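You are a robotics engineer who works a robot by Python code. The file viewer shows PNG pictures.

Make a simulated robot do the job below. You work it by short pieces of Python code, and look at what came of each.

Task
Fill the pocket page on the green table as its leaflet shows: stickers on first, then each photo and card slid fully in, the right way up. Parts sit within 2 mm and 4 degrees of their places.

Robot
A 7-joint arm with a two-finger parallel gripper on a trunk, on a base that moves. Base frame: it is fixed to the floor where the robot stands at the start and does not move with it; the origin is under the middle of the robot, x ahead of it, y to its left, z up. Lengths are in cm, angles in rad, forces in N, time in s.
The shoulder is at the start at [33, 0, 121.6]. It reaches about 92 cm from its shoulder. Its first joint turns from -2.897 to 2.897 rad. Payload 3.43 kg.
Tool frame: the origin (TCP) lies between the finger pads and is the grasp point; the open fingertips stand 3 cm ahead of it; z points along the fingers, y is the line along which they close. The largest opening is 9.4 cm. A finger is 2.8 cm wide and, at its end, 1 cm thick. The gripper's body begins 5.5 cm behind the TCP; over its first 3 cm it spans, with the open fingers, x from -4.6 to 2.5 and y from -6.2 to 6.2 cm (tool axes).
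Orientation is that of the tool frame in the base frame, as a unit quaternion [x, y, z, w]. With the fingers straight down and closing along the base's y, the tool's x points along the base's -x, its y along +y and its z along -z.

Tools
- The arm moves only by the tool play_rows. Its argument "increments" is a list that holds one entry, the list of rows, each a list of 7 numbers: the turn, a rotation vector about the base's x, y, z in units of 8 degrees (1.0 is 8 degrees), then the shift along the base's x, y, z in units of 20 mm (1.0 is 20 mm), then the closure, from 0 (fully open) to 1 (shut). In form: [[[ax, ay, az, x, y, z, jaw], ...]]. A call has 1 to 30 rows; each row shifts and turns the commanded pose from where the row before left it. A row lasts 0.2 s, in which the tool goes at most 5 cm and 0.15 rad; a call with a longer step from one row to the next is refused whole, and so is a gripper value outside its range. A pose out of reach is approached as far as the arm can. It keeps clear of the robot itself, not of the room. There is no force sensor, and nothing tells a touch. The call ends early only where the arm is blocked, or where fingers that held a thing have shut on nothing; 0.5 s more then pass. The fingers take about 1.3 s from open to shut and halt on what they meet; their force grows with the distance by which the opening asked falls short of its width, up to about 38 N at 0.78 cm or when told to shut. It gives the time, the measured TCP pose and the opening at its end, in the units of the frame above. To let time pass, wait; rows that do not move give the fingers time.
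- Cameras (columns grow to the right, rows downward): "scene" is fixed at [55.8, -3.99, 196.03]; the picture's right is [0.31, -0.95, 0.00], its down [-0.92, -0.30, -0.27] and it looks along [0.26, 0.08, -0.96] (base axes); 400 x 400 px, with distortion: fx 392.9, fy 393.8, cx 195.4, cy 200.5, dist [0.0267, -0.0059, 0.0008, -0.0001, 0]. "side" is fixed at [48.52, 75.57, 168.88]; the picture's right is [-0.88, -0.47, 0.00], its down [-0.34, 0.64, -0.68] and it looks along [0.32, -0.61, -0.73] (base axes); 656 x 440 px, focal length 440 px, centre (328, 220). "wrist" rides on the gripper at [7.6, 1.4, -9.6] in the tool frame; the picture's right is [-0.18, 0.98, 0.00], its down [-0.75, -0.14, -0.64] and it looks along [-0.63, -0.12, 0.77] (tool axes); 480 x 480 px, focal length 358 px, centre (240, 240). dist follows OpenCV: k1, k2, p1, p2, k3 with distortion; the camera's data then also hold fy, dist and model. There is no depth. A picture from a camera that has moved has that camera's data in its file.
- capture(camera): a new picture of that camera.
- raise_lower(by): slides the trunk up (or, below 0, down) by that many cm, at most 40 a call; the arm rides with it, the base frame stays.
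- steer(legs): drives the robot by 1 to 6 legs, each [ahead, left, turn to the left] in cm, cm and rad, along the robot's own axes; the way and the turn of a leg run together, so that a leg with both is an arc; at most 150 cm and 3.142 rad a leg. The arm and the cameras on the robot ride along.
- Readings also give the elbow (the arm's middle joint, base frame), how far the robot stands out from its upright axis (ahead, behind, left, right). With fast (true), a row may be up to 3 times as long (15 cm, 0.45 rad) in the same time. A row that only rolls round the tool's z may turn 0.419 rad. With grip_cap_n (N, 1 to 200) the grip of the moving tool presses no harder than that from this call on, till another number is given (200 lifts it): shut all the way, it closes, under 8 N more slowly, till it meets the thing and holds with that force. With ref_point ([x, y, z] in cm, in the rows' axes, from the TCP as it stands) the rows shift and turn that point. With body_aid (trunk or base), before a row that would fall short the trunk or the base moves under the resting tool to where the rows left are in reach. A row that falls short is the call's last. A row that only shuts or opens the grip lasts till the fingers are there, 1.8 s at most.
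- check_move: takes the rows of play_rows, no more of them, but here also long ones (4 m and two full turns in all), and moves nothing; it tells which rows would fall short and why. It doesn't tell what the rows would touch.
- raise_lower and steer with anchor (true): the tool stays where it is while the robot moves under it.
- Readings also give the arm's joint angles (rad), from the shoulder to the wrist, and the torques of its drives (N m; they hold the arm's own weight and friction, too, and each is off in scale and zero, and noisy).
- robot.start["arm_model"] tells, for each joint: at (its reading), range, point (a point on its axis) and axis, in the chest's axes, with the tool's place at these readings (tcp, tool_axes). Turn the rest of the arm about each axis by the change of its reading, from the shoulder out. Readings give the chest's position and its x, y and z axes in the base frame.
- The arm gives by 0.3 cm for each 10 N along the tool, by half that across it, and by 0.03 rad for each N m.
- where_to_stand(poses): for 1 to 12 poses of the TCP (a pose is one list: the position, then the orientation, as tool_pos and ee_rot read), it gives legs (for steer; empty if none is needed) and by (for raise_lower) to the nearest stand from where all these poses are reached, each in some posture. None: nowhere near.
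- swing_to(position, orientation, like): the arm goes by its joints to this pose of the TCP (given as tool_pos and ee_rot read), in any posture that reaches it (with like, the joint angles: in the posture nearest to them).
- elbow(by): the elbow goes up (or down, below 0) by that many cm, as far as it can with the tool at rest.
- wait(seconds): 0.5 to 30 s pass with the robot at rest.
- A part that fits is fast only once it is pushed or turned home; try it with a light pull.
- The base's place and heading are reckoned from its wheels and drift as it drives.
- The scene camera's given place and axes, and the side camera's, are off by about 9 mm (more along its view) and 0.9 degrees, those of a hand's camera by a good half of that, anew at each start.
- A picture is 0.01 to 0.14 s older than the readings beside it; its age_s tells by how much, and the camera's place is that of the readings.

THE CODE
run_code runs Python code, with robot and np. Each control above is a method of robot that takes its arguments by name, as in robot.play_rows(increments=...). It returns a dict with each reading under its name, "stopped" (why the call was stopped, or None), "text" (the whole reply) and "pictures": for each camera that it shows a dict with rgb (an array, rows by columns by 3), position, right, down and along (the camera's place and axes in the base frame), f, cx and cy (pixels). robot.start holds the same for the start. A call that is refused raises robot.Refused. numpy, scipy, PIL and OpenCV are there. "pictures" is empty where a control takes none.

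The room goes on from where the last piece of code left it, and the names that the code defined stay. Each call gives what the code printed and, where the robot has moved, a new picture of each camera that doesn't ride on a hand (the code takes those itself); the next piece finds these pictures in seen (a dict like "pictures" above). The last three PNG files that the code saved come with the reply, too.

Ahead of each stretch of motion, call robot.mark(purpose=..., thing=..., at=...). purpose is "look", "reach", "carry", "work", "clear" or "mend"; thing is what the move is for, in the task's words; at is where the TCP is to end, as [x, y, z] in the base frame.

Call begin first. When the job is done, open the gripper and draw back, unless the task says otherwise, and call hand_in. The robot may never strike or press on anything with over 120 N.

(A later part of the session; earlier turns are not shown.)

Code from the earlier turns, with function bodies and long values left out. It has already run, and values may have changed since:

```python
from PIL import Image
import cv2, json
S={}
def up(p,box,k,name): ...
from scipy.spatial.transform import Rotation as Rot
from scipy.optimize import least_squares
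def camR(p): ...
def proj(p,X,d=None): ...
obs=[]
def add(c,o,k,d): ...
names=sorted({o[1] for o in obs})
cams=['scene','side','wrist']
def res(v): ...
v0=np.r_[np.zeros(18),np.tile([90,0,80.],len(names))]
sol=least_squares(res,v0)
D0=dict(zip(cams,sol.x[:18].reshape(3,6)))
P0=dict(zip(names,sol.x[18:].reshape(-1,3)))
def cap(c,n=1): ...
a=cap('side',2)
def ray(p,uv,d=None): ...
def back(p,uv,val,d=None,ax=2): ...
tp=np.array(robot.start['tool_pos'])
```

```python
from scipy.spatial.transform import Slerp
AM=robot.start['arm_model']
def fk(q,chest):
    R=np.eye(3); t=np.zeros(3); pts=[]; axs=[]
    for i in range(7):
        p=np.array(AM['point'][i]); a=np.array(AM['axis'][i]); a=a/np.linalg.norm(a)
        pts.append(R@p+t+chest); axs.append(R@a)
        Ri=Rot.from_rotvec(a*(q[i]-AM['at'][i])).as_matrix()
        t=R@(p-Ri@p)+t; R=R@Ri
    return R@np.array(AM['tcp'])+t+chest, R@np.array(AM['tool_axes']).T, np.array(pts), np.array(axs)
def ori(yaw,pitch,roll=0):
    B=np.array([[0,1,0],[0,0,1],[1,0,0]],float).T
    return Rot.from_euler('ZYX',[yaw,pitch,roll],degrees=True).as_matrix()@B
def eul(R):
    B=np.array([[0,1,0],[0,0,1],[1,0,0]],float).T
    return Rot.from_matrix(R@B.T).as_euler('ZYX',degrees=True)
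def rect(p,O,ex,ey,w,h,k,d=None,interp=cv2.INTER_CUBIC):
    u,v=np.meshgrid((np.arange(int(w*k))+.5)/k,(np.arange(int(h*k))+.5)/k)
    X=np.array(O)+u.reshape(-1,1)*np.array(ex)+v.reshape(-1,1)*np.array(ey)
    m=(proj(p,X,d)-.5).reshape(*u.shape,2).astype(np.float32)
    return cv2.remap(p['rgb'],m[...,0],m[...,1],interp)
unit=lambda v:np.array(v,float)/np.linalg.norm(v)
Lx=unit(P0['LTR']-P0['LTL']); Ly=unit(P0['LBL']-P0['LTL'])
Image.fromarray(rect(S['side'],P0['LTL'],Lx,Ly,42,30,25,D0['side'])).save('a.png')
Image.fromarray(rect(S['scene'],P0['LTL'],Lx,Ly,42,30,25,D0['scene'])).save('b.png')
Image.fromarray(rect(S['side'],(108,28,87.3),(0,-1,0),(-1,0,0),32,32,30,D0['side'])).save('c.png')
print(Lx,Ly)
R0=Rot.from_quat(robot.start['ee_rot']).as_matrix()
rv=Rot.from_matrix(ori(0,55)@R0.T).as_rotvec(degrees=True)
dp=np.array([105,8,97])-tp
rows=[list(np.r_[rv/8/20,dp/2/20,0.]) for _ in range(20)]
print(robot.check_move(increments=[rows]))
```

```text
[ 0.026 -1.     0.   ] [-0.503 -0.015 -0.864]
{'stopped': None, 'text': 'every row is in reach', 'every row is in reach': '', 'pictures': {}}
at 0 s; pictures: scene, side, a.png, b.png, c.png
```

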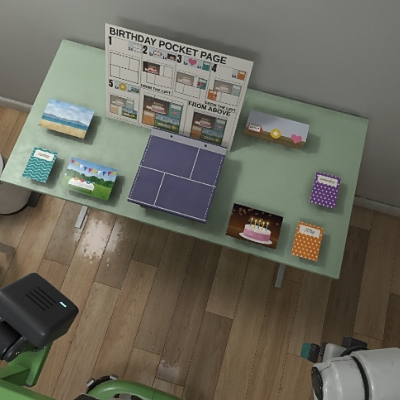

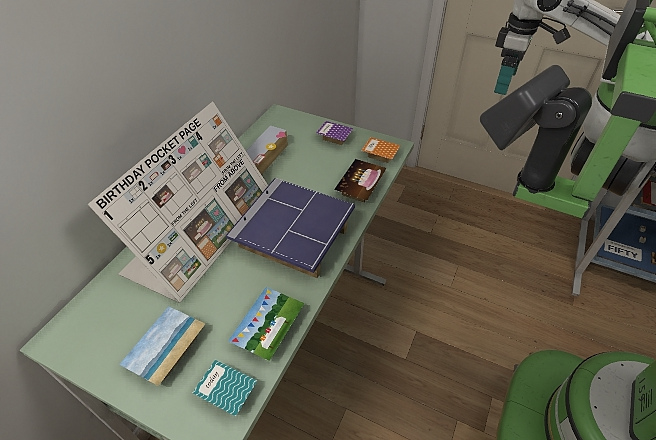

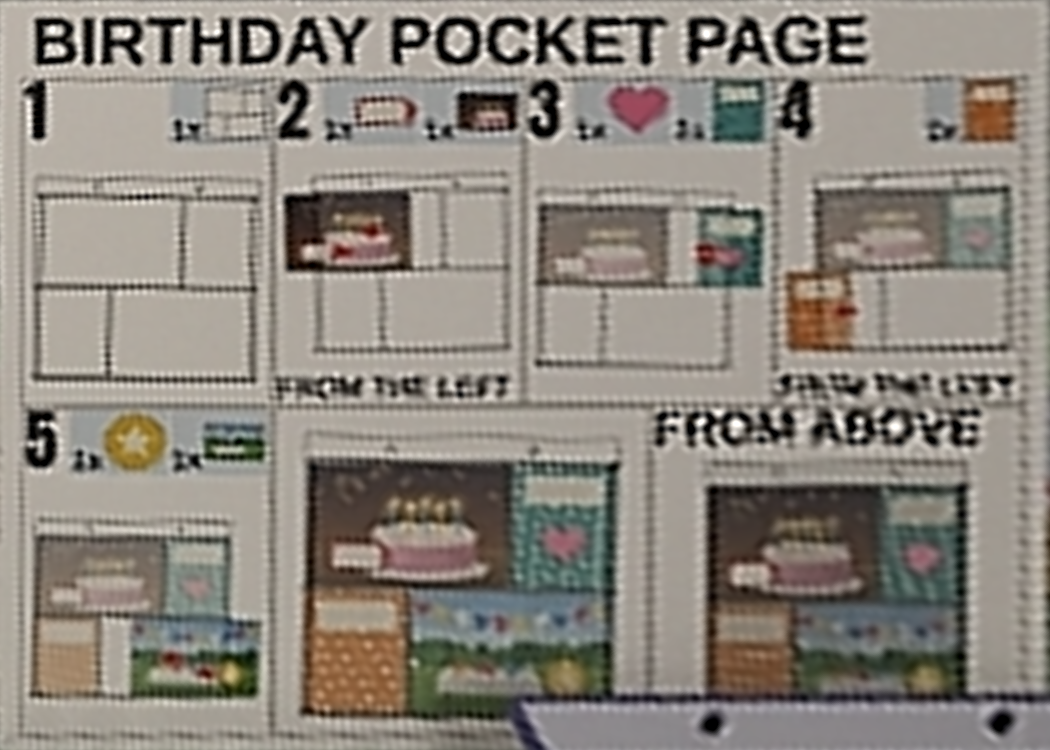

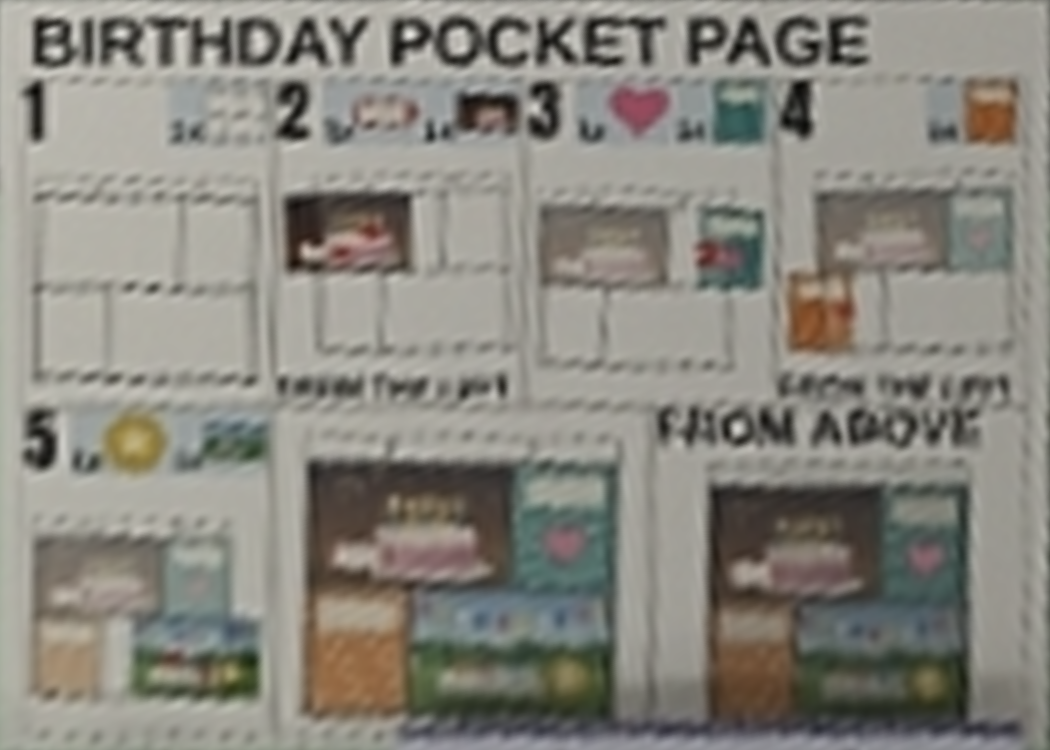

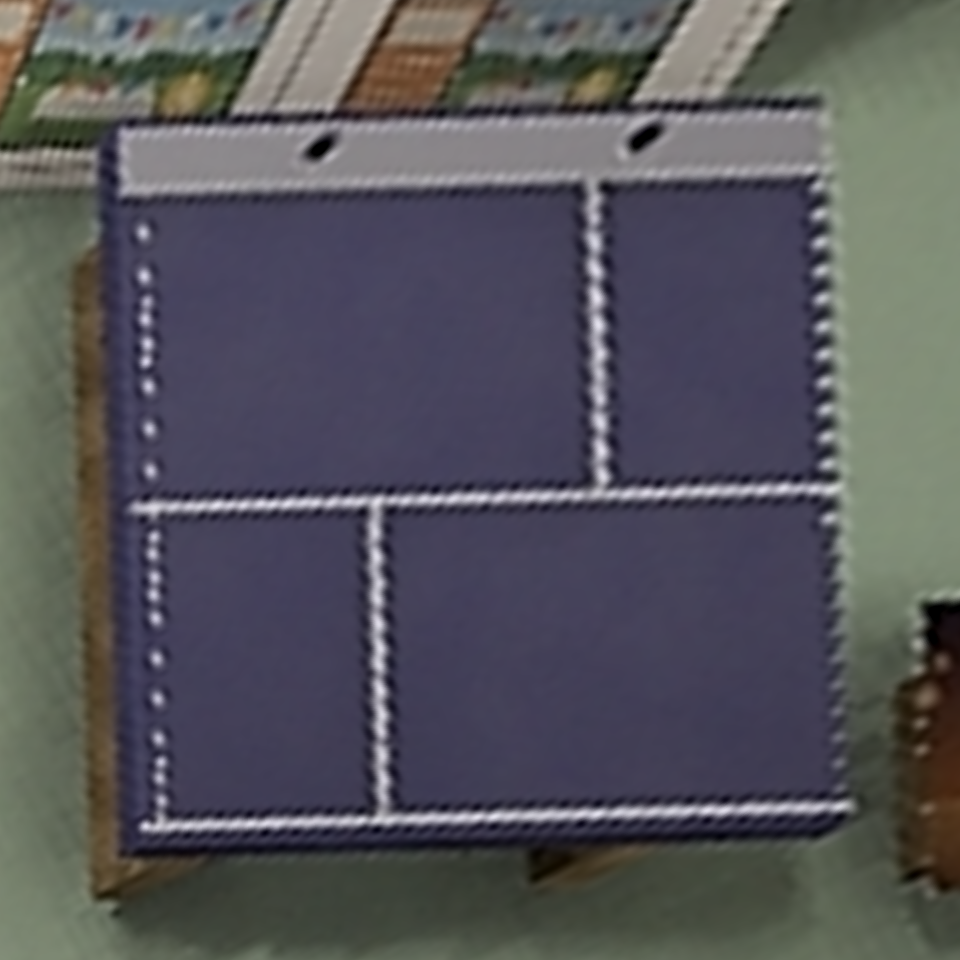

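```python
CMD=dict(p=tp.copy(),R=R0.copy(),j=0.0); LAST={'r':robot.start}; W=[]
def jawv(w): return float(np.clip(1-w/9.4,0,1))
def plan(wps,v=3.5,w=0.12,smooth=0.15,ease=True,nmin=1):
    P=[CMD['p']]+[np.array(a[0],float) for a in wps]; Rs=[CMD['R']]+[a[1] for a in wps]; J=[CMD['j']]+[a[2] for a in wps]
    L=[max(np.linalg.norm(P[i+1]-P[i])/v,Rot.from_matrix(Rs[i+1]@Rs[i].T).magnitude()/w,abs(J[i+1]-J[i])/0.2,1e-3) for i in range(len(wps))]
    s=np.r_[0,np.cumsum(L)]; T=s[-1]
    n=max(nmin,int(np.ceil(T+(min(2,T*0.5) if ease else 0))))
    vel=np.ones(n)
    if ease and n>=3:
        k=np.arange(n)+.5; vel=np.minimum(1,np.minimum(k,n-k)/2+.1)
    u=np.cumsum(vel)/vel.sum()*T
    sl=Slerp(s,Rot.from_matrix(Rs)); out=[]
    for x in u:
        x=min(x,T); h=min(smooth*T,1.5,x,T-x) if len(wps)>1 else 0
        xs=np.clip(np.linspace(x-h,x+h,9),0,T)
        out.append((np.array([np.interp(xs,s,np.array(P)[:,i]).mean() for i in range(3)]),sl(xs).mean().as_matrix(),float(np.interp(x,s,J))))
    return out
def torows(path):
    p,R=CMD['p'],CMD['R']; rows=[]
    for q,Q,j in path:
        rows.append([float(x) for x in np.r_[Rot.from_matrix(Q@R.T).as_rotvec(degrees=True)/8,(q-p)/2,np.clip(j,0,1)]]); p,R=q,Q
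    return rows
def meas():
    r=LAST['r']; return np.array(r['tool_pos']),Rot.from_quat(r['ee_rot']).as_matrix()
def report():
    r=LAST['r']; p,R=meas()
    print('t',r['time'],'stop',r['stopped'],'pos',p,'err',p-CMD['p'],'eul',eul(R),'rerr',Rot.from_matrix(R@CMD['R'].T).as_rotvec(degrees=True),'w',r['gripper_width'])
    print('   q',r['joint angles'],'tau',r['joint torques'],'elbow',r['elbow'],'chest',r['chest position'])
def play(path,**kw):
    for i in range(0,len(path),30):
        seg=path[i:i+30]
        r=robot.play_rows(increments=[torows(seg)],**kw); LAST['r']=r
        CMD.update(p=seg[-1][0].copy(),R=seg[-1][1].copy(),j=seg[-1][2])
        if r['stopped']:
            report(); print(r['text']); raise RuntimeError('stopped')
    report(); return r
def go(wps,cap_n=None,**kw):
    return play(plan(wps,**kw),**({'grip_cap_n':cap_n} if cap_n else {}))
def chk(wps,**kw):
    path=plan(wps,**kw); k=int(np.ceil(len(path)/30)); path=path[::-1][::k][::-1]
    return robot.check_move(increments=[torows(path)])['text']
def snap(n=4):
    p=cap('wrist',n); p['tp'],p['tR']=meas(); p['w']=LAST['r']['gripper_width']; p['cmd']=(CMD['p'].copy(),CMD['R'].copy()); p['q']=LAST['r']['joint angles']
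    p['side']=cap('side',n); p['scene']=cap('scene',n)
    W.append(p); print('snap',len(W)-1); return p
def tcp(tip,R,off=(0,0,3)): return np.array(tip,float)-R@np.array(off,float)
snap()
Rl=ori(1.7,60); pl=tcp((107.5,9.5,93.3),Rl)
Rm=Slerp([0,1],Rot.from_matrix([R0,Rl]))(0.6).as_matrix()
print(chk([((86,-12,103),Rm,0),(pl,Rl,0)]))
robot.mark(purpose='look',thing='leaflet',at=[float(x) for x in pl])
r=go([((86,-12,103),Rm,0)]); print(r['text'],r['pictures'].keys())
p=snap(); up(p,(0,0,480,480),2,'a.png')
```

```text
snap 0
every row is in reach
t 3.5 stop None pos [ 86.12 -12.09 102.98] err [ 0.12 -0.09 -0.02] eul [ 20.173  70.866 -17.736] rerr [0.08  0.099 0.092] w 9.4
   q [1.175, 1.499, -1.524, 2.04, 1.361, -1.356, 1.785] tau [-0.54, 17.48, 10.57, -0.36, -1.12, 0.31, 0.04] elbow [50.92, -32.79, 118.8] chest [33.1, 0.09, 121.4]
time: 3.5
tool_pos: [86.12, -12.09, 102.98]
ee_rot: [0.433, 0.886, 0.12, 0.115]
gripper_width: 9.4
joint angles: [1.175, 1.499, -1.524, 2.04, 1.361, -1.356, 1.785]
joint torques: [-0.54, 17.48, 10.57, -0.36, -1.12, 0.31, 0.04]
elbow: [50.92, -32.79, 118.8]
joints allow a turn about the tool's z of: [1.222, -4.712]
trunk travel left (down, up): [-41.1, 19.9]
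robot x, y, heading: [0.35, -0.04, 0.004]
stands out: [92.0, 45.0, 29.0, 40.1]
chest position: [33.1, 0.09, 121.4]
chest axes: [[1.0, 0.0001, -0.0002], [-0.0001, 1.0, 0.0], [0.0002, 0.0, 1.0]] dict_keys([])
snap 1
at 4 s; pictures: scene, side, a.png
```

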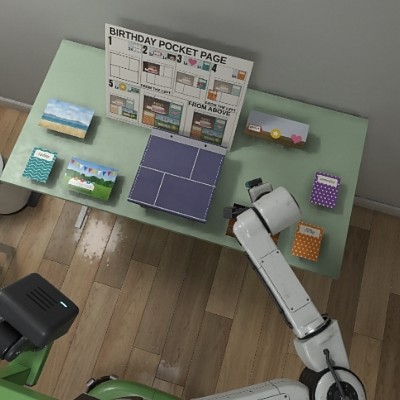

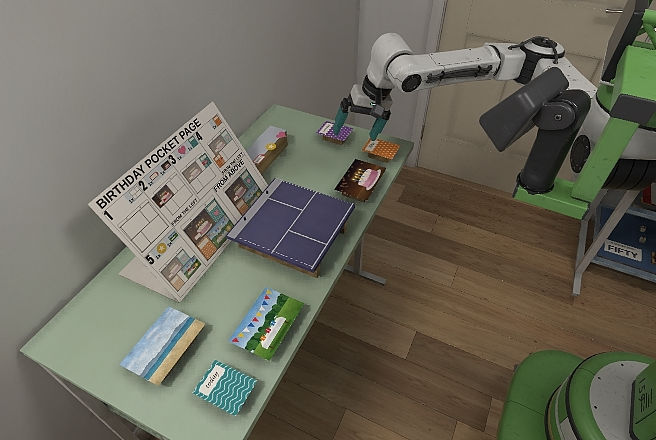

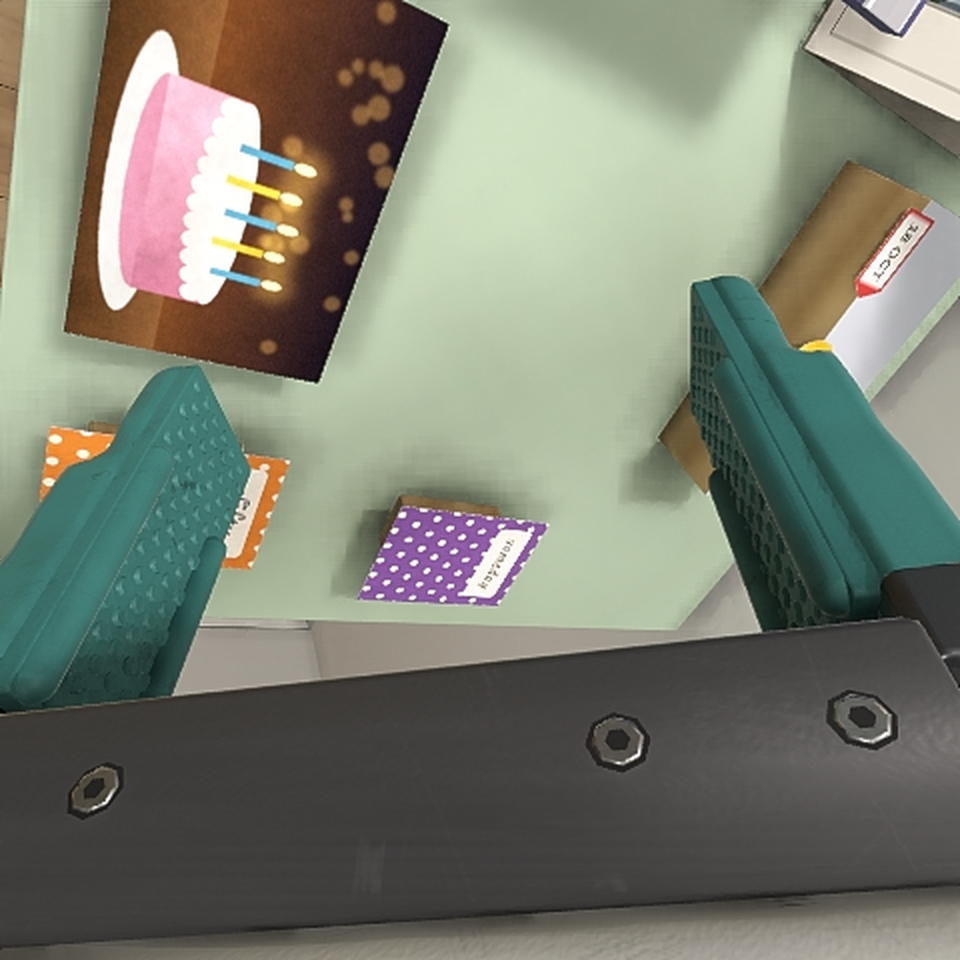

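```python
RNG=np.array(AM['range'])
def ikstep(q,p,R,chest,it=30):
    q=np.array(q,float)
    for _ in range(it):
        x,Q,pts,axs=fk(q,chest)
        e=np.r_[(p-x)/30,Rot.from_matrix(R@Q.T).as_rotvec()]
        if np.linalg.norm(e)<1e-4: break
        J=np.r_[np.cross(axs,x-pts).T/30,axs.T]
        q=q+J.T@np.linalg.solve(J@J.T+1e-4*np.eye(6),e)
    return q
def sim(wps,q=None,chest=None):
    q=np.array(LAST['r']['joint angles'] if q is None else q); chest=np.array(LAST['r']['chest position'] if chest is None else chest)
    p,R=CMD['p'],CMD['R']
    for P,Q,*_ in wps:
        P=np.array(P,float); sl=Slerp([0,1],Rot.from_matrix([R,Q]))
        for s in np.linspace(0,1,25): q=ikstep(q,p+(P-p)*s,sl(s).as_matrix(),chest)
        p,R=P,Q; x,_,pts,axs=fk(q,chest)
        print(P,eul(Q).round(),'q',q.round(2),'elb',pts[3].round(1),'wr',pts[5].round(1),'a6',axs[5].round(2),'LIM' if ((q<RNG[:,0])|(q>RNG[:,1])).any() else '')
    return q
print(fk(LAST['r']['joint angles'],np.array(LAST['r']['chest position'])))
seq=[(pl,Rl),((111,-6,86.7),ori(1.7,20)),((80,-10,86),ori(1.7,50)),((111,-19,86.7),ori(1.7,20)),((79,53,86),ori(1.7,50)),((79,-6,83.2),ori(-40,0)),((91,26,87.3),ori(-40,0)),((77,48,83.2),ori(42,0)),((91,-3,87.3),ori(42,0)),((79,-26,83.2),ori(-40,0))]
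sim(seq); print(); sim(seq,chest=(33,0,105))
up(W[1]['side'],(320,10,480,160),6,'a.png'); up(W[1]['scene'],(210,160,350,300),6,'b.png'); up(W[1],(380,0,480,190),6,'c.png')
```

```text
(array([ 86.134, -12.098, 102.922]), array([[-0.596,  0.741,  0.308],
       [ 0.796,  0.595,  0.11 ],
       [-0.102,  0.311, -0.945]]), array([[ 33.09 ,   0.1  , 131.43 ],
       [ 33.09 ,   0.099, 121.43 ],
       [ 37.366, -10.142, 120.626],
       [ 50.816, -32.62 , 118.943],
       [ 60.507, -27.076, 119.559],
       [ 79.82 , -14.351, 122.295],
       [ 81.976, -13.582, 115.68 ]]), array([[ 0.   , -0.   , -1.   ],
       [-0.923, -0.386, -0.   ],
       [ 0.385, -0.92 , -0.072],
       [-0.016, -0.084,  0.996],
       [ 0.649,  0.757,  0.074],
       [ 0.74 , -0.651,  0.166],
       [ 0.308,  0.11 , -0.945]]))
[106.001   9.456  95.898] [ 2. 60.  0.] q [ 0.41  1.36 -1.57  1.31  0.94 -1.2   2.54] elb [ 67.9 -10.8 113.5] wr [ 95.8   9.2 113.7] a6 [ 0.73 -0.55  0.41] 
[111.   -6.   86.7] [ 2. 20.  0.] q [ 0.6   0.89 -1.38  0.93 -0.34 -0.32  2.92] elb [ 59.3 -13.3  98.5] wr [91.7 -6.6 93.7] a6 [ 0.34 -0.21  0.92] 
[ 80. -10.  86.] [ 2. 50.  0.] q [ 1.44  1.13 -2.1   2.21  0.29 -1.07  2.67] elb [ 40.7 -31.9 103.9] wr [ 66.8 -10.4 101.7] a6 [ 0.69 -0.44  0.57] 
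[111.  -19.   86.7] [ 2. 20.  0.] q [ 0.7   0.94 -1.36  0.79 -0.03 -0.09  2.6 ] elb [ 58.8 -16.7 100.2] wr [ 91.7 -19.6  93.7] a6 [ 0.31 -0.51  0.8 ] 
[79. 53. 86.] [ 2. 50.  0.] q [-0.55  0.98 -1.28  1.09  0.22 -1.51  3.15] elb [ 57.9  19.7 101.6] wr [ 65.8  52.6 101.7] a6 [0.77 0.03 0.64] LIM
[79.  -6.  83.2] [-40.   0.   0.] q [ 1.08  0.78 -2.3   1.66 -0.87 -1.79  3.56] elb [ 47.  -19.9  93.2] wr [63.3  7.2 83.2] a6 [0.26 0.31 0.91] LIM
[91.  26.  87.3] [-40.   0.   0.] q [-0.29  0.86 -1.5   0.77 -0.45 -1.83  3.6 ] elb [59.2 11.7 97.5] wr [75.3 39.2 87.3] a6 [0.29 0.34 0.9 ] LIM
[77.  48.  83.2] [42.  0.  0.] q [-0.05  0.95 -2.07  1.22 -0.97 -1.    3.87] elb [62.1  4.9 98.5] wr [61.8 34.3 83.2] a6 [-0.45  0.5   0.74] LIM
[91.  -3.  87.3] [42.  0.  0.] q [ 0.79  1.49 -2.58  1.27 -1.7  -1.02  4.97] elb [ 60.4 -24.6 115.5] wr [ 75.8 -16.7  87.3] a6 [-0.65  0.72 -0.25] LIM
[ 79.  -26.   83.2] [-40.   0.   0.] q [ 1.39  1.06 -2.42  1.62 -0.82 -1.47  3.83] elb [ 41.1 -30.  100.9] wr [ 63.3 -12.8  83.2] a6 [0.41 0.49 0.77] LIM

[106.001   9.456  95.898] [ 2. 60.  0.] q [ 0.41  1.67 -1.53  1.33  1.24 -1.31  2.51] elb [ 68.4 -11.1 108.8] wr [ 95.8   9.2 113.7] a6 [ 0.72 -0.57  0.4 ] 
[111.   -6.   86.7] [ 2. 20.  0.] q [ 0.75  1.23 -1.61  1.36  0.13 -0.63  2.83] elb [ 61.2 -21.   92.5] wr [91.7 -6.6 93.7] a6 [ 0.33 -0.3   0.89] 
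[ 80. -10.  86.] [ 2. 50.  0.] q [ 1.38  1.49 -1.79  2.45  0.7  -1.18  2.78] elb [ 43.6 -35.5 101.3] wr [ 66.8 -10.4 101.7] a6 [ 0.73 -0.33  0.6 ] 
[111.  -19.   86.7] [ 2. 20.  0.] q [ 0.89  1.25 -1.58  1.24  0.34 -0.41  2.58] elb [ 58.2 -24.9  93.4] wr [ 91.7 -19.6  93.7] a6 [ 0.31 -0.52  0.8 ] 
[79. 53. 86.] [ 2. 50.  0.] q [-0.45  1.3  -1.41  1.34  0.57 -1.74  3.21] elb [63.6 19.1 95.7] wr [ 65.8  52.6 101.7] a6 [0.76 0.09 0.64] LIM
[79.  -6.  83.2] [-40.   0.   0.] q [ 0.85  1.31 -2.32  2.16 -0.37 -2.2   3.66] elb [ 58.3 -24.5  92.9] wr [63.3  7.2 83.2] a6 [0.32 0.38 0.87] LIM
[91.  26.  87.3] [-40.   0.   0.] q [-0.09  1.27 -1.85  1.32 -0.01 -2.15  3.55] elb [67.6  6.8 93. ] wr [75.3 39.2 87.3] a6 [0.25 0.3  0.92] LIM
[77.  48.  83.2] [42.  0.  0.] q [-0.05  1.42 -2.2   1.7  -0.52 -1.22  3.77] elb [69.1  4.9 97.2] wr [61.8 34.3 83.2] a6 [-0.4   0.44  0.81] LIM
[91.  -3.  87.3] [42.  0.  0.] q [ 0.91  1.85 -2.43  1.61 -1.63 -0.88  5.  ] elb [ 57.3 -27.3 112.6] wr [ 75.8 -16.7  87.3] a6 [-0.64  0.71 -0.28] LIM
[ 79.  -26.   83.2] [-40.   0.   0.] q [ 1.3   1.52 -2.42  2.09 -0.48 -1.68  3.83] elb [ 45.1 -35.  100.4] wr [ 63.3 -12.8  83.2] a6 [0.41 0.48 0.78] LIM
at 4 s; pictures: a.png, b.png, c.png
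```

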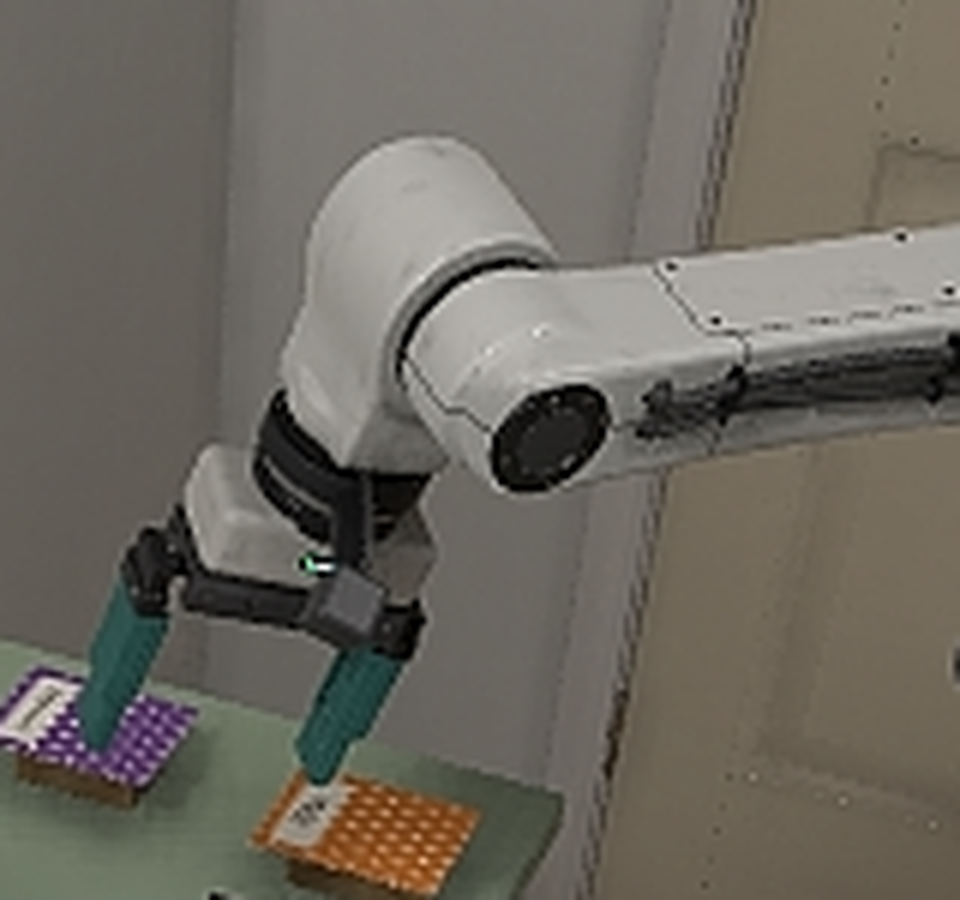

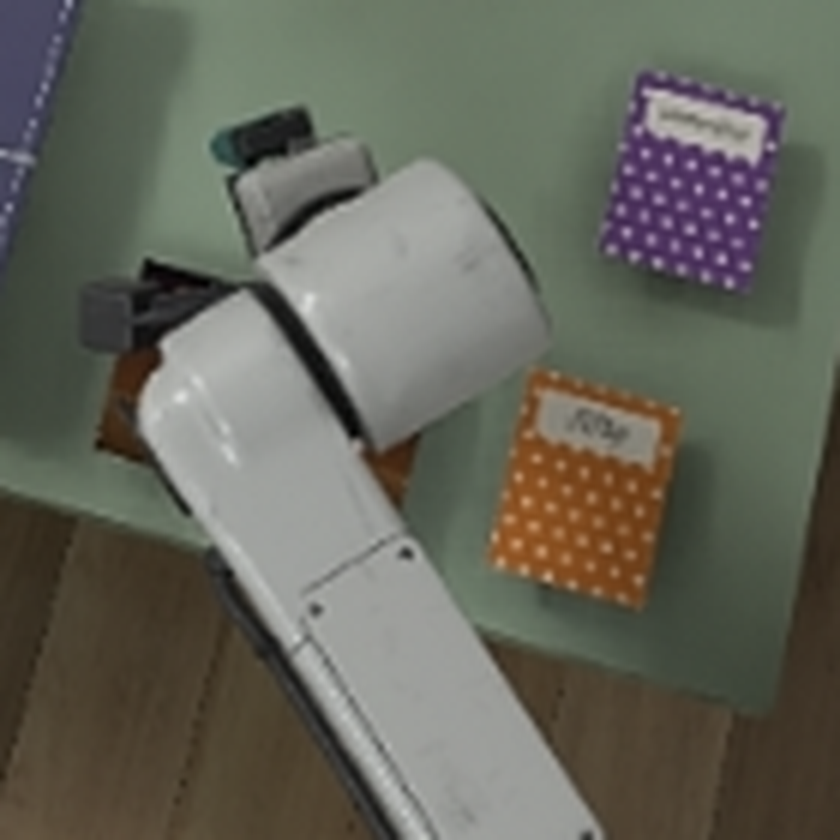

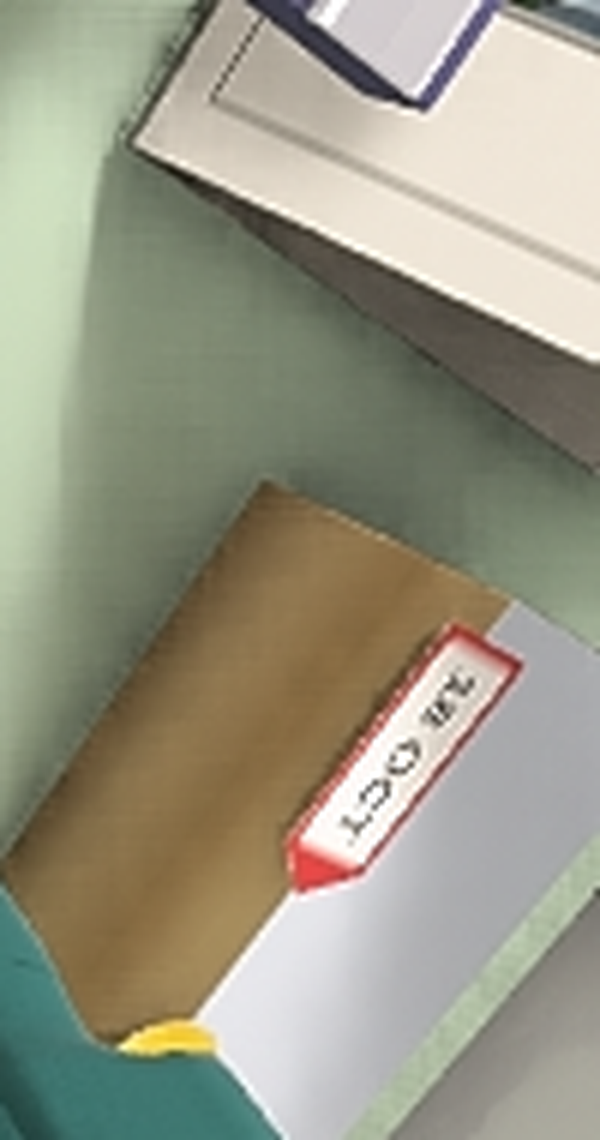

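```python
def boxl(x,y,z):
    c=np.array([[a,b,d] for a in x for b in y for d in z],float)
    return [(c[i],c[j]) for i in range(8) for j in range(i+1,8) if bin(i^j).count('1')==1]
def overlay(p,box,k,lines,d=None,name=None,gain=1.0):
    im=Image.fromarray(p['rgb']).crop(box); im=np.array(im.resize((int(im.width*k),int(im.height*k)),Image.BICUBIC))
    im=np.clip(im*gain,0,255).astype(np.uint8)
    for L,col in lines:
        for a,b in L:
            u=(proj(p,np.array([a,b]),d)-box[:2])*k-.5
            if np.abs(u).max()<1e5: cv2.line(im,tuple((u[0]*16).astype(int).tolist()),tuple((u[1]*16).astype(int).tolist()),col,1,cv2.LINE_AA,4)
    if name: Image.fromarray(im).save(name)
    return im
def T(p,L): return [(p['tp']+p['tR']@a,p['tp']+p['tR']@b) for a,b in L]
p=W[1]
L=[(T(p,boxl((-1.4,1.4),(4.7,5.7),(3,-4))+boxl((-1.4,1.4),(-4.7,-5.7),(3,-4))),(255,255,0)),(T(p,boxl((-2,2),(-4.5,4.5),(-7,-10.5))),(255,0,0))]
overlay(p['side'],(330,65,405,150),12,L,D0['side'],'a.png',1.3)
overlay(p['scene'],(220,165,300,235),12,L,D0['scene'],'b.png',1.3)
p=W[0]
L=[(T(p,boxl((-1.4,1.4),(4.7,5.7),(3,-4))+boxl((-1.4,1.4),(-4.7,-5.7),(3,-4))),(255,255,0)),(T(p,boxl((-2,2),(-4.5,4.5),(-7,-10.5))),(255,0,0))]
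_=overlay(p['scene'],(290,325,380,400),11,L,D0['scene'],'c.png',1.3)
```

```text
at 4 s; pictures: a.png, b.png, c.png
```

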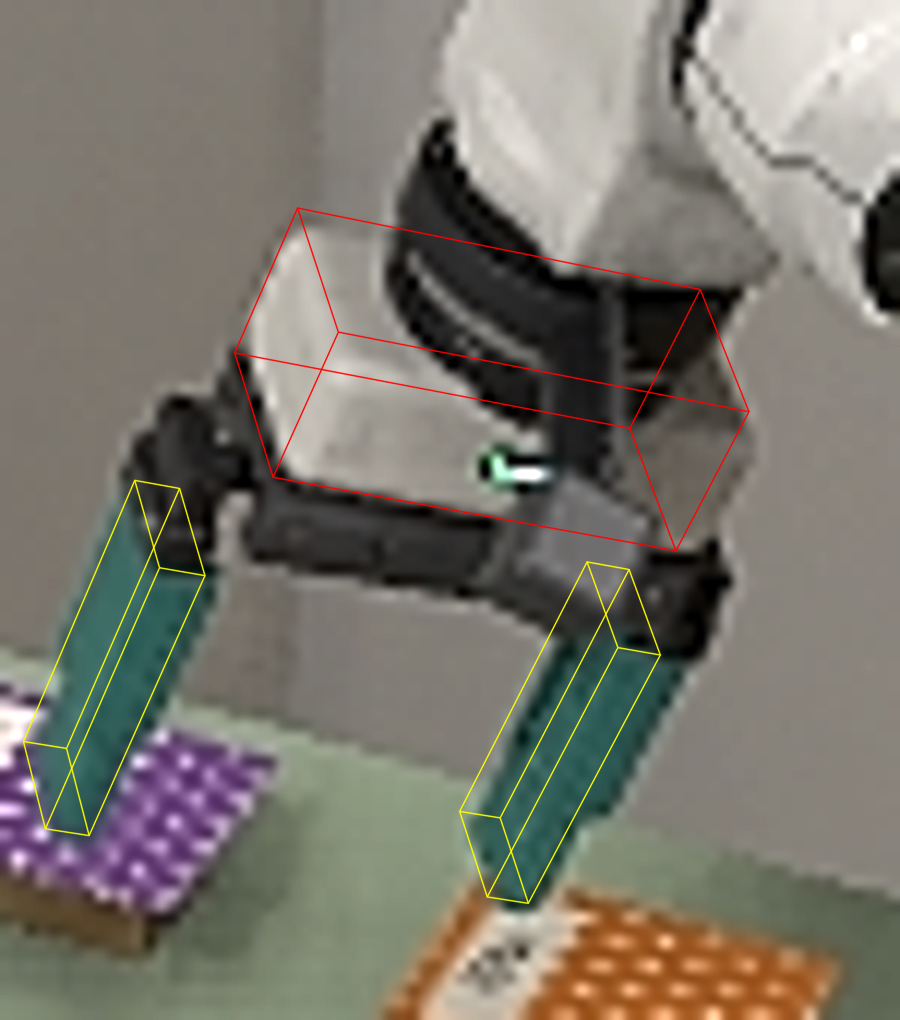

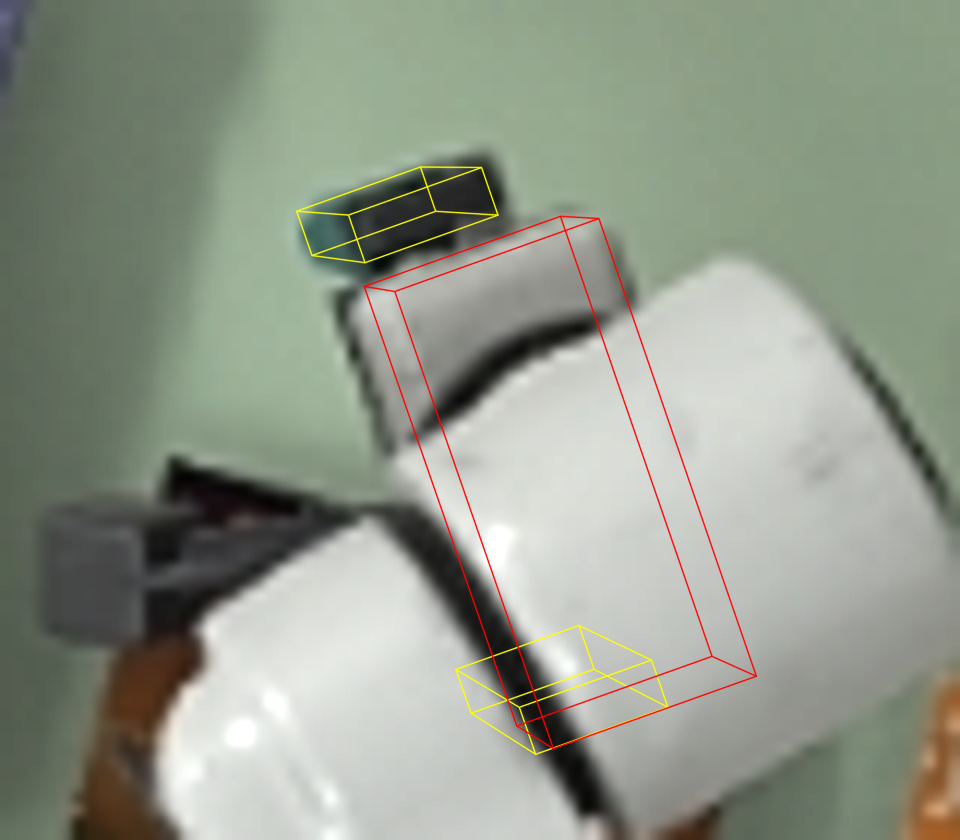

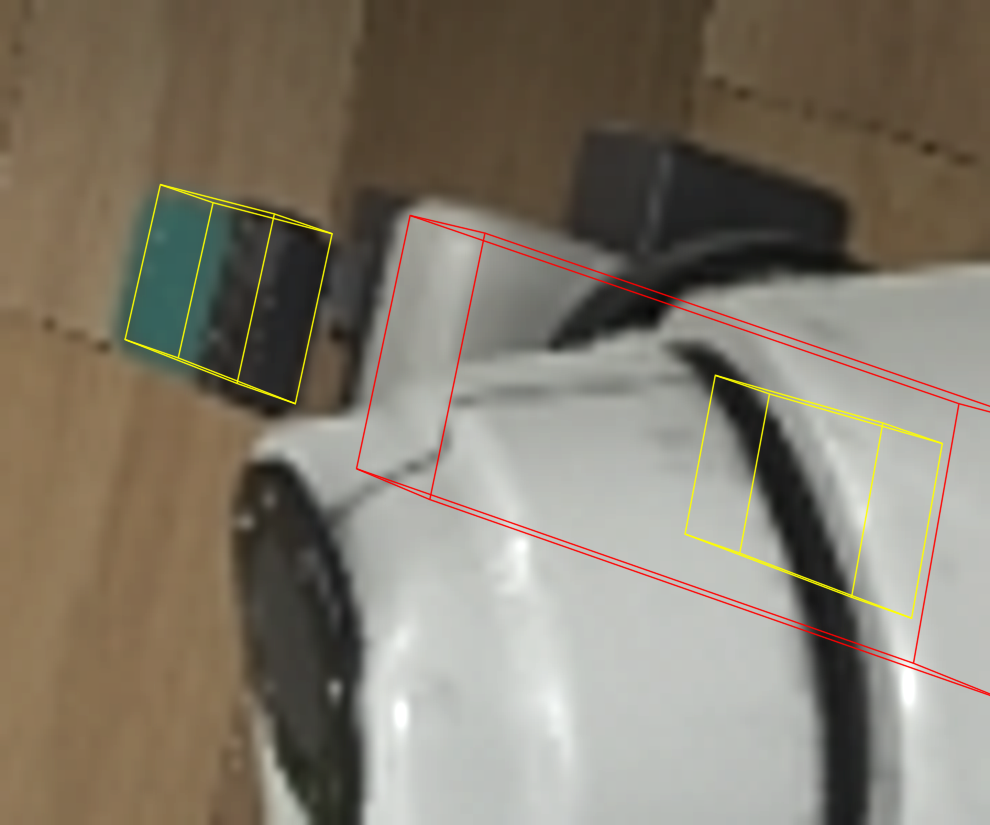

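```python
PSI=1.7
def Rz(a): return Rot.from_euler('z',a,degrees=True).as_matrix()
# obstacles: centre, half sizes, yaw
OB=dict(table=((104.3,12,78.3),(26.9,54,1.3)),page=((92.3,11.7,83.6),(12.1,11.8,4.0)),cake=((85.2,-14.3,81.4),(5.1,7.6,1.8)),garden=((83.5,37.5,81.4),(5.1,7.6,1.8)),teal=((83.1,53.5,81.4),(5.1,3.8,1.8)),orange=((85.6,-30.4,81.4),(5.1,3.8,1.8)),purple=((102.6,-31.8,81.4),(5.1,3.8,1.8)),beach=((100.2,52,81.4),(5.1,7.6,1.8)),liner=((117.7,-12.3,82.6),(3,9.6,3)))
def sd(X,n):
    if n=='leaflet':
        Ln=np.cross(Lx,Ly); q=np.abs((X-(P0['LTL']+21*Lx+15*Ly))@np.array([Lx,Ly,Ln]).T)-[21,15,.2]
    else:
        c,h=OB[n]; q=np.abs((X-c)@Rz(PSI))-h
    return np.linalg.norm(np.maximum(q,0),axis=1)+np.minimum(q.max(1),0)
def boxp(x,y,z,s=0.7):
    g=[np.linspace(a,b,int(abs(b-a)/s)+2) for a,b in (x,y,z)]
    return np.array(np.meshgrid(*g)).reshape(3,-1).T
def cyl(a,b,r):
    u=unit(b-a); e=unit(np.cross(u,[.3,.5,.8])); f=np.cross(u,e); t=np.linspace(0,2*np.pi,24)
    return np.concatenate([a+(b-a)*s+r*(np.outer(np.cos(t),e)+np.outer(np.sin(t),f)) for s in np.linspace(0,1,10)])
HB=dict(body=boxp((-2.5,2.5),(-4.55,4.55),(-10.5,-5.5)),box=boxp((-4.6,-2.5),(-2.5,2.5),(-11,-6)),cam=boxp((6.8,10.3),(-.2,3),(-13.2,-9.4)),flange=cyl(np.array([0,0,-10.5]),np.array([0,0,-17]),3.7))
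def armpts(q,chest):
    x,R,pts,axs=fk(q,chest); w=pts[5]; a=axs[5]
    d={k:x+v@R.T for k,v in HB.items()}
    d.update(wrist=cyl(w-3.5*a,w+5.5*a,4.7),capp=cyl(w-10*a,w-3.5*a,4),fore=cyl(w-6.5*a,pts[4]-2*a,4.5),elbow=cyl(pts[3]-7*axs[3],pts[3]+7*axs[3],7))
    return d
def clear(q,chest,parts=None,skip=()):
    d=armpts(q,np.array(chest)); out=[]
    for k,X in d.items():
        if parts and k not in parts: continue
        for n in list(OB)+['leaflet']:
            if n not in skip: out.append((round(float(sd(X,n).min()),1),k,n))
    return sorted(out)
def ik3(p,R,chest,q3,q0):
    def f(v):
        q=np.r_[v[:2],q3,v[2:]]; x,Q,_,_=fk(q,chest)
        return np.r_[(p-x)/30,Rot.from_matrix(R@Q.T).as_rotvec()]
    idx=[0,1,3,4,5,6]
    s=least_squares(f,np.clip(np.array(q0)[idx],RNG[idx,0]+.01,RNG[idx,1]-.01),bounds=(RNG[idx,0],RNG[idx,1]),max_nfev=60)
    return np.r_[s.x[:2],q3,s.x[2:]] if s.cost<1e-7 else None
def survey(n,tip,R,zs=(121.4,),q3s=(-1.2,-1.6,-2.0,-2.45)):
    for z in zs:
        ch=np.array([33.1,0,z])
        for q3 in q3s:
            q=ik3(tcp(tip,R),R,ch,q3,[.6,1.2,q3,1.3,-.5,-1,0.5])
            print(n,z,q3,None if q is None else (q.round(2),fk(q,ch)[2][3].round(0),clear(q,ch,['wrist','capp','fore','elbow'])[0]))
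survey('label',(114.3,-5.8,85.9),ori(1.7,15,180),(121.4,112))
survey('heart',(114.6,-18.9,85.9),ori(1.7,15,180),(121.4,112))
survey('onteal',(81,53.4,85),ori(1.7,50,180))
survey('cakepick',(81.5,-8,83.2),ori(-25,0,180))
survey('cakein',(92.5,38,87.3),ori(-25,0,180))
survey('tealpick',(79.5,50.5,83.2),ori(25,0,180))
survey('tealin',(93,-7,87.3),ori(25,0,180))
```

```text
label 121.4 -1.2 (array([ 0.54,  0.84, -1.2 ,  0.79, -0.87, -0.18,  0.15]), array([ 59., -12.,  98.]), (-1.3, 'fore', 'cake'))
label 121.4 -1.6 (array([ 0.61,  1.  , -1.6 ,  0.78, -0.95, -0.27,  0.63]), array([ 61., -15., 101.]), (-1.1, 'capp', 'cake'))
label 121.4 -2.0 (array([ 0.59,  1.19, -2.  ,  0.79, -0.86, -0.38,  0.97]), array([ 63., -16., 106.]), (0.2, 'capp', 'cake'))
label 121.4 -2.45 (array([ 0.49,  1.38, -2.45,  0.82, -0.68, -0.51,  1.31]), array([ 66., -15., 111.]), (1.2, 'wrist', 'page'))
label 112 -1.2 (array([ 0.62,  0.87, -1.2 ,  1.18, -0.15, -0.47, -0.57]), array([ 59., -14.,  89.]), (-2.1, 'capp', 'page'))
label 112 -1.6 (array([ 0.71,  1.08, -1.6 ,  1.15, -0.29, -0.45, -0.04]), array([ 60., -18.,  94.]), (-1.6, 'fore', 'cake'))
label 112 -2.0 (array([ 0.69,  1.34, -2.  ,  1.12, -0.42, -0.48,  0.56]), array([ 63., -20., 102.]), (-1.2, 'capp', 'cake'))
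label 112 -2.45 (array([ 0.56,  1.6 , -2.45,  1.11, -0.46, -0.55,  1.14]), array([ 66., -18., 110.]), (1.2, 'capp', 'cake'))
heart 121.4 -1.2 None
heart 121.4 -1.6 (array([ 0.67,  1.2 , -1.6 ,  0.58, -2.66, -0.1 ,  2.45]), array([ 63., -18., 108.]), (1.7, 'wrist', 'cake'))
heart 121.4 -2.0 (array([ 0.61,  1.28, -2.  ,  0.48, -2.01, -0.24,  2.2 ]), array([ 64., -17., 109.]), (1.9, 'wrist', 'cake'))
heart 121.4 -2.45 (array([ 0.54,  1.35, -2.45,  0.46, -1.5 , -0.36,  2.16]), array([ 65., -16., 111.]), (2.0, 'wrist', 'cake'))
heart 112 -1.2 (array([ 0.75,  0.94, -1.2 ,  1.07,  0.23, -0.3 , -0.92]), array([ 58., -19.,  91.]), (-0.1, 'capp', 'cake'))
heart 112 -1.6 (array([ 0.81,  1.14, -1.6 ,  0.89, -0.56, -0.1 ,  0.26]), array([ 59., -22.,  96.]), (-1.4, 'capp', 'cake'))
heart 112 -2.0 (array([ 0.77,  1.42, -2.  ,  0.79, -1.46, -0.15,  1.65]), array([ 62., -23., 105.]), (3.8, 'wrist', 'cake'))
heart 112 -2.45 (array([ 0.66,  1.58, -2.45,  0.81, -1.18, -0.33,  1.84]), array([ 64., -21., 110.]), (2.9, 'wrist', 'cake'))
onteal 121.4 -1.2 (array([-0.59,  0.97, -1.2 ,  1.07,  0.18, -1.53, -0.04]), array([ 57.,  20., 102.]), (18.3, 'wrist', 'teal'))
onteal 121.4 -1.6 (array([-0.49,  1.16, -1.6 ,  1.15,  0.5 , -1.48,  0.19]), array([ 61.,  19., 106.]), (17.7, 'elbow', 'page'))
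onteal 121.4 -2.0 (array([-0.5 ,  1.41, -2.  ,  1.22,  0.84, -1.32,  0.42]), array([ 63.,  21., 114.]), (18.3, 'wrist', 'teal'))
onteal 121.4 -2.45 (array([-0.65,  1.65, -2.45,  1.26,  1.19, -1.04,  0.61]), array([ 61.,  24., 122.]), (18.3, 'wrist', 'teal'))
cakepick 121.4 -1.2 None
cakepick 121.4 -1.6 None
cakepick 121.4 -2.0 None
cakepick 121.4 -2.45 (array([ 1.18,  0.92, -2.45,  1.75, -0.94, -1.58,  0.52]), array([ 46., -25.,  97.]), (13.1, 'wrist', 'table'))
cakein 121.4 -1.2 (array([-0.73,  0.92, -1.2 ,  0.29, -0.59, -1.49,  0.53]), array([ 53.,  23., 100.]), (2.9, 'capp', 'table'))
cakein 121.4 -1.6 (array([-0.66,  0.96, -1.6 ,  0.4 , -0.24, -1.57,  0.56]), array([ 55.,  22., 100.]), (3.0, 'capp', 'table'))
cakein 121.4 -2.0 (array([-0.61,  1.06, -2.  ,  0.53,  0.14, -1.64,  0.65]), array([ 57.,  21., 102.]), (3.4, 'capp', 'table'))
cakein 121.4 -2.45 (array([-0.63,  1.21, -2.45,  0.68,  0.61, -1.66,  0.82]), array([ 59.,  22., 106.]), (3.5, 'wrist', 'teal'))
tealpick 121.4 -1.2 (array([-0.31,  0.5 , -1.2 ,  1.06, -1.31, -0.92,  0.36]), array([50.,  9., 89.]), (13.1, 'fore', 'table'))
tealpick 121.4 -1.6 (array([-0.23,  0.68, -1.6 ,  1.08, -1.03, -1.11,  0.44]), array([55.,  9., 92.]), (12.8, 'fore', 'table'))
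tealpick 121.4 -2.0 (array([-0.26,  0.92, -2.  ,  1.13, -0.69, -1.32,  0.61]), array([60., 11., 98.]), (11.7, 'fore', 'table'))
tealpick 121.4 -2.45 (array([-0.43,  1.22, -2.45,  1.22, -0.23, -1.5 ,  0.93]), array([ 63.,  16., 106.]), (11.2, 'fore', 'table'))
tealin 121.4 -1.2 (array([ 1.33,  0.28, -1.2 ,  1.41, -1.23,  0.59, -0.09]), array([ 39., -10.,  86.]), (2.8, 'capp', 'table'))
tealin 121.4 -1.6 (array([ 1.47,  0.46, -1.6 ,  1.46, -0.81,  0.37, -0.31]), array([ 39., -16.,  88.]), (3.5, 'capp', 'table'))
tealin 121.4 -2.0 (array([ 1.27,  1.12, -2.  ,  1.44, -2.16, -0.45,  1.71]), array([ 46., -30., 104.]), (3.5, 'capp', 'orange'))
tealin 121.4 -2.45 (array([ 1.  ,  1.41, -2.45,  1.4 , -1.54, -0.89,  1.52]), array([ 55., -29., 113.]), (2.8, 'capp', 'cake'))
at 4 s; pictures: none, as the robot has not moved
```

```python
Rl=ori(1.7,60,180); pl=tcp((107.3,8.0,93.3),Rl)
Rm=Slerp([0,1],Rot.from_matrix([CMD['R'],Rl]))(0.85).as_matrix()
print(Rot.from_matrix(CMD['R'].T@Rl).as_rotvec(degrees=True))
wps=[(pl+[-3,-3,3],Rm,0),(pl,Rl,0)]
sim(wps); t=chk(wps,w=0.14); print(t)
if t=='every row is in reach':
    robot.mark(purpose='look',thing='leaflet',at=[float(x) for x in pl])
    go(wps,w=0.14)
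    p=snap(6); up(np.rot90(p['rgb'],-1).copy(),(0,0,480,480),2.4,'a.png')
```

```text
[  12.065  -12.429 -144.605]
[102.801   4.956  98.898] [  -1.   62. -161.] q [ 0.54  1.64 -1.85  1.52  1.19 -1.06 -0.07] elb [ 66.7 -16.  122.9] wr [ 93.2   5.2 117. ] a6 [ 0.8  -0.41  0.43] 
[105.801   7.956  95.898] [  2.  60. 180.] q [ 0.42  1.6  -1.92  1.36  1.18 -0.94 -0.45] elb [ 68.4 -12.  121.3] wr [ 95.6   7.7 113.7] a6 [ 0.79 -0.41  0.45] 
every row is in reach
t 8.2 stop None pos [105.91   8.01  95.73] err [ 0.109  0.054 -0.168] eul [   2.021   60.078 -179.824] rerr [0.085 0.081 0.169] w 9.4
   q [0.419, 1.595, -1.923, 1.346, 1.187, -0.939, -0.461] tau [-0.11, 23.3, 8.78, -2.14, -1.39, 0.16, 0.07] elbow [68.67, -11.99, 121.13] chest [33.07, -0.02, 121.56]
snap 2
at 8 s; pictures: scene, side, a.png
```

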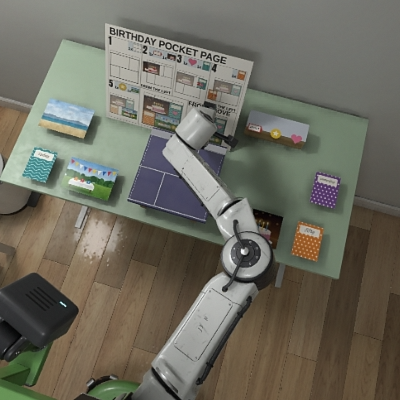

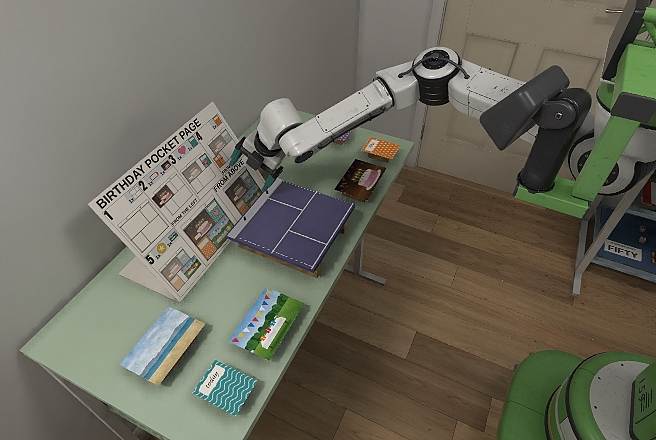

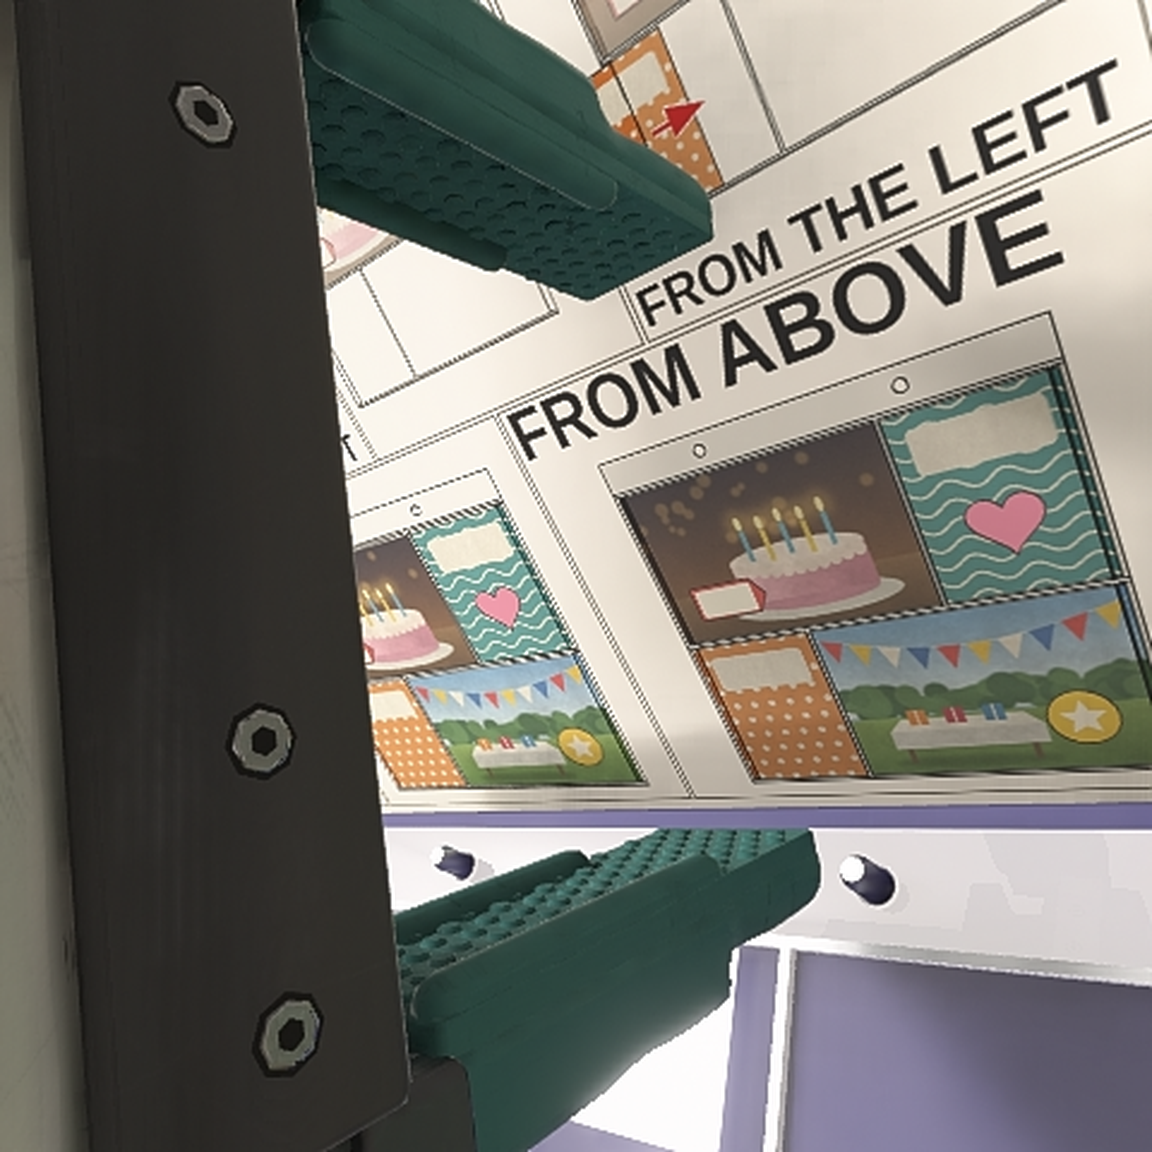

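```python
p=W[2]
O=P0['LTL']+26.5*Lx+17*Ly
Image.fromarray(rect(p,O,Lx,Ly,14,13,90,D0['wrist'])).save('a.png')
O6=P0['LTL']+11*Lx+16*Ly
Image.fromarray(rect(p,O6,Lx,Ly,16,14,75,D0['wrist'])).save('b.png')
for w in W: print(w['tR'].T@(w['position']-w['tp']), (w['tR'].T@camR(w)).T.ravel())
```

```text
[ 7.78  1.45 -9.49] [-0.183  0.983 -0.    -0.754 -0.14  -0.642 -0.631 -0.117  0.766]
[ 7.742  1.32  -9.464] [-0.185  0.983  0.    -0.752 -0.142 -0.643 -0.632 -0.119  0.766]
[ 7.619  1.61  -9.697] [-0.185  0.983 -0.001 -0.753 -0.143 -0.643 -0.632 -0.118  0.766]
at 8 s; pictures: a.png, b.png
```

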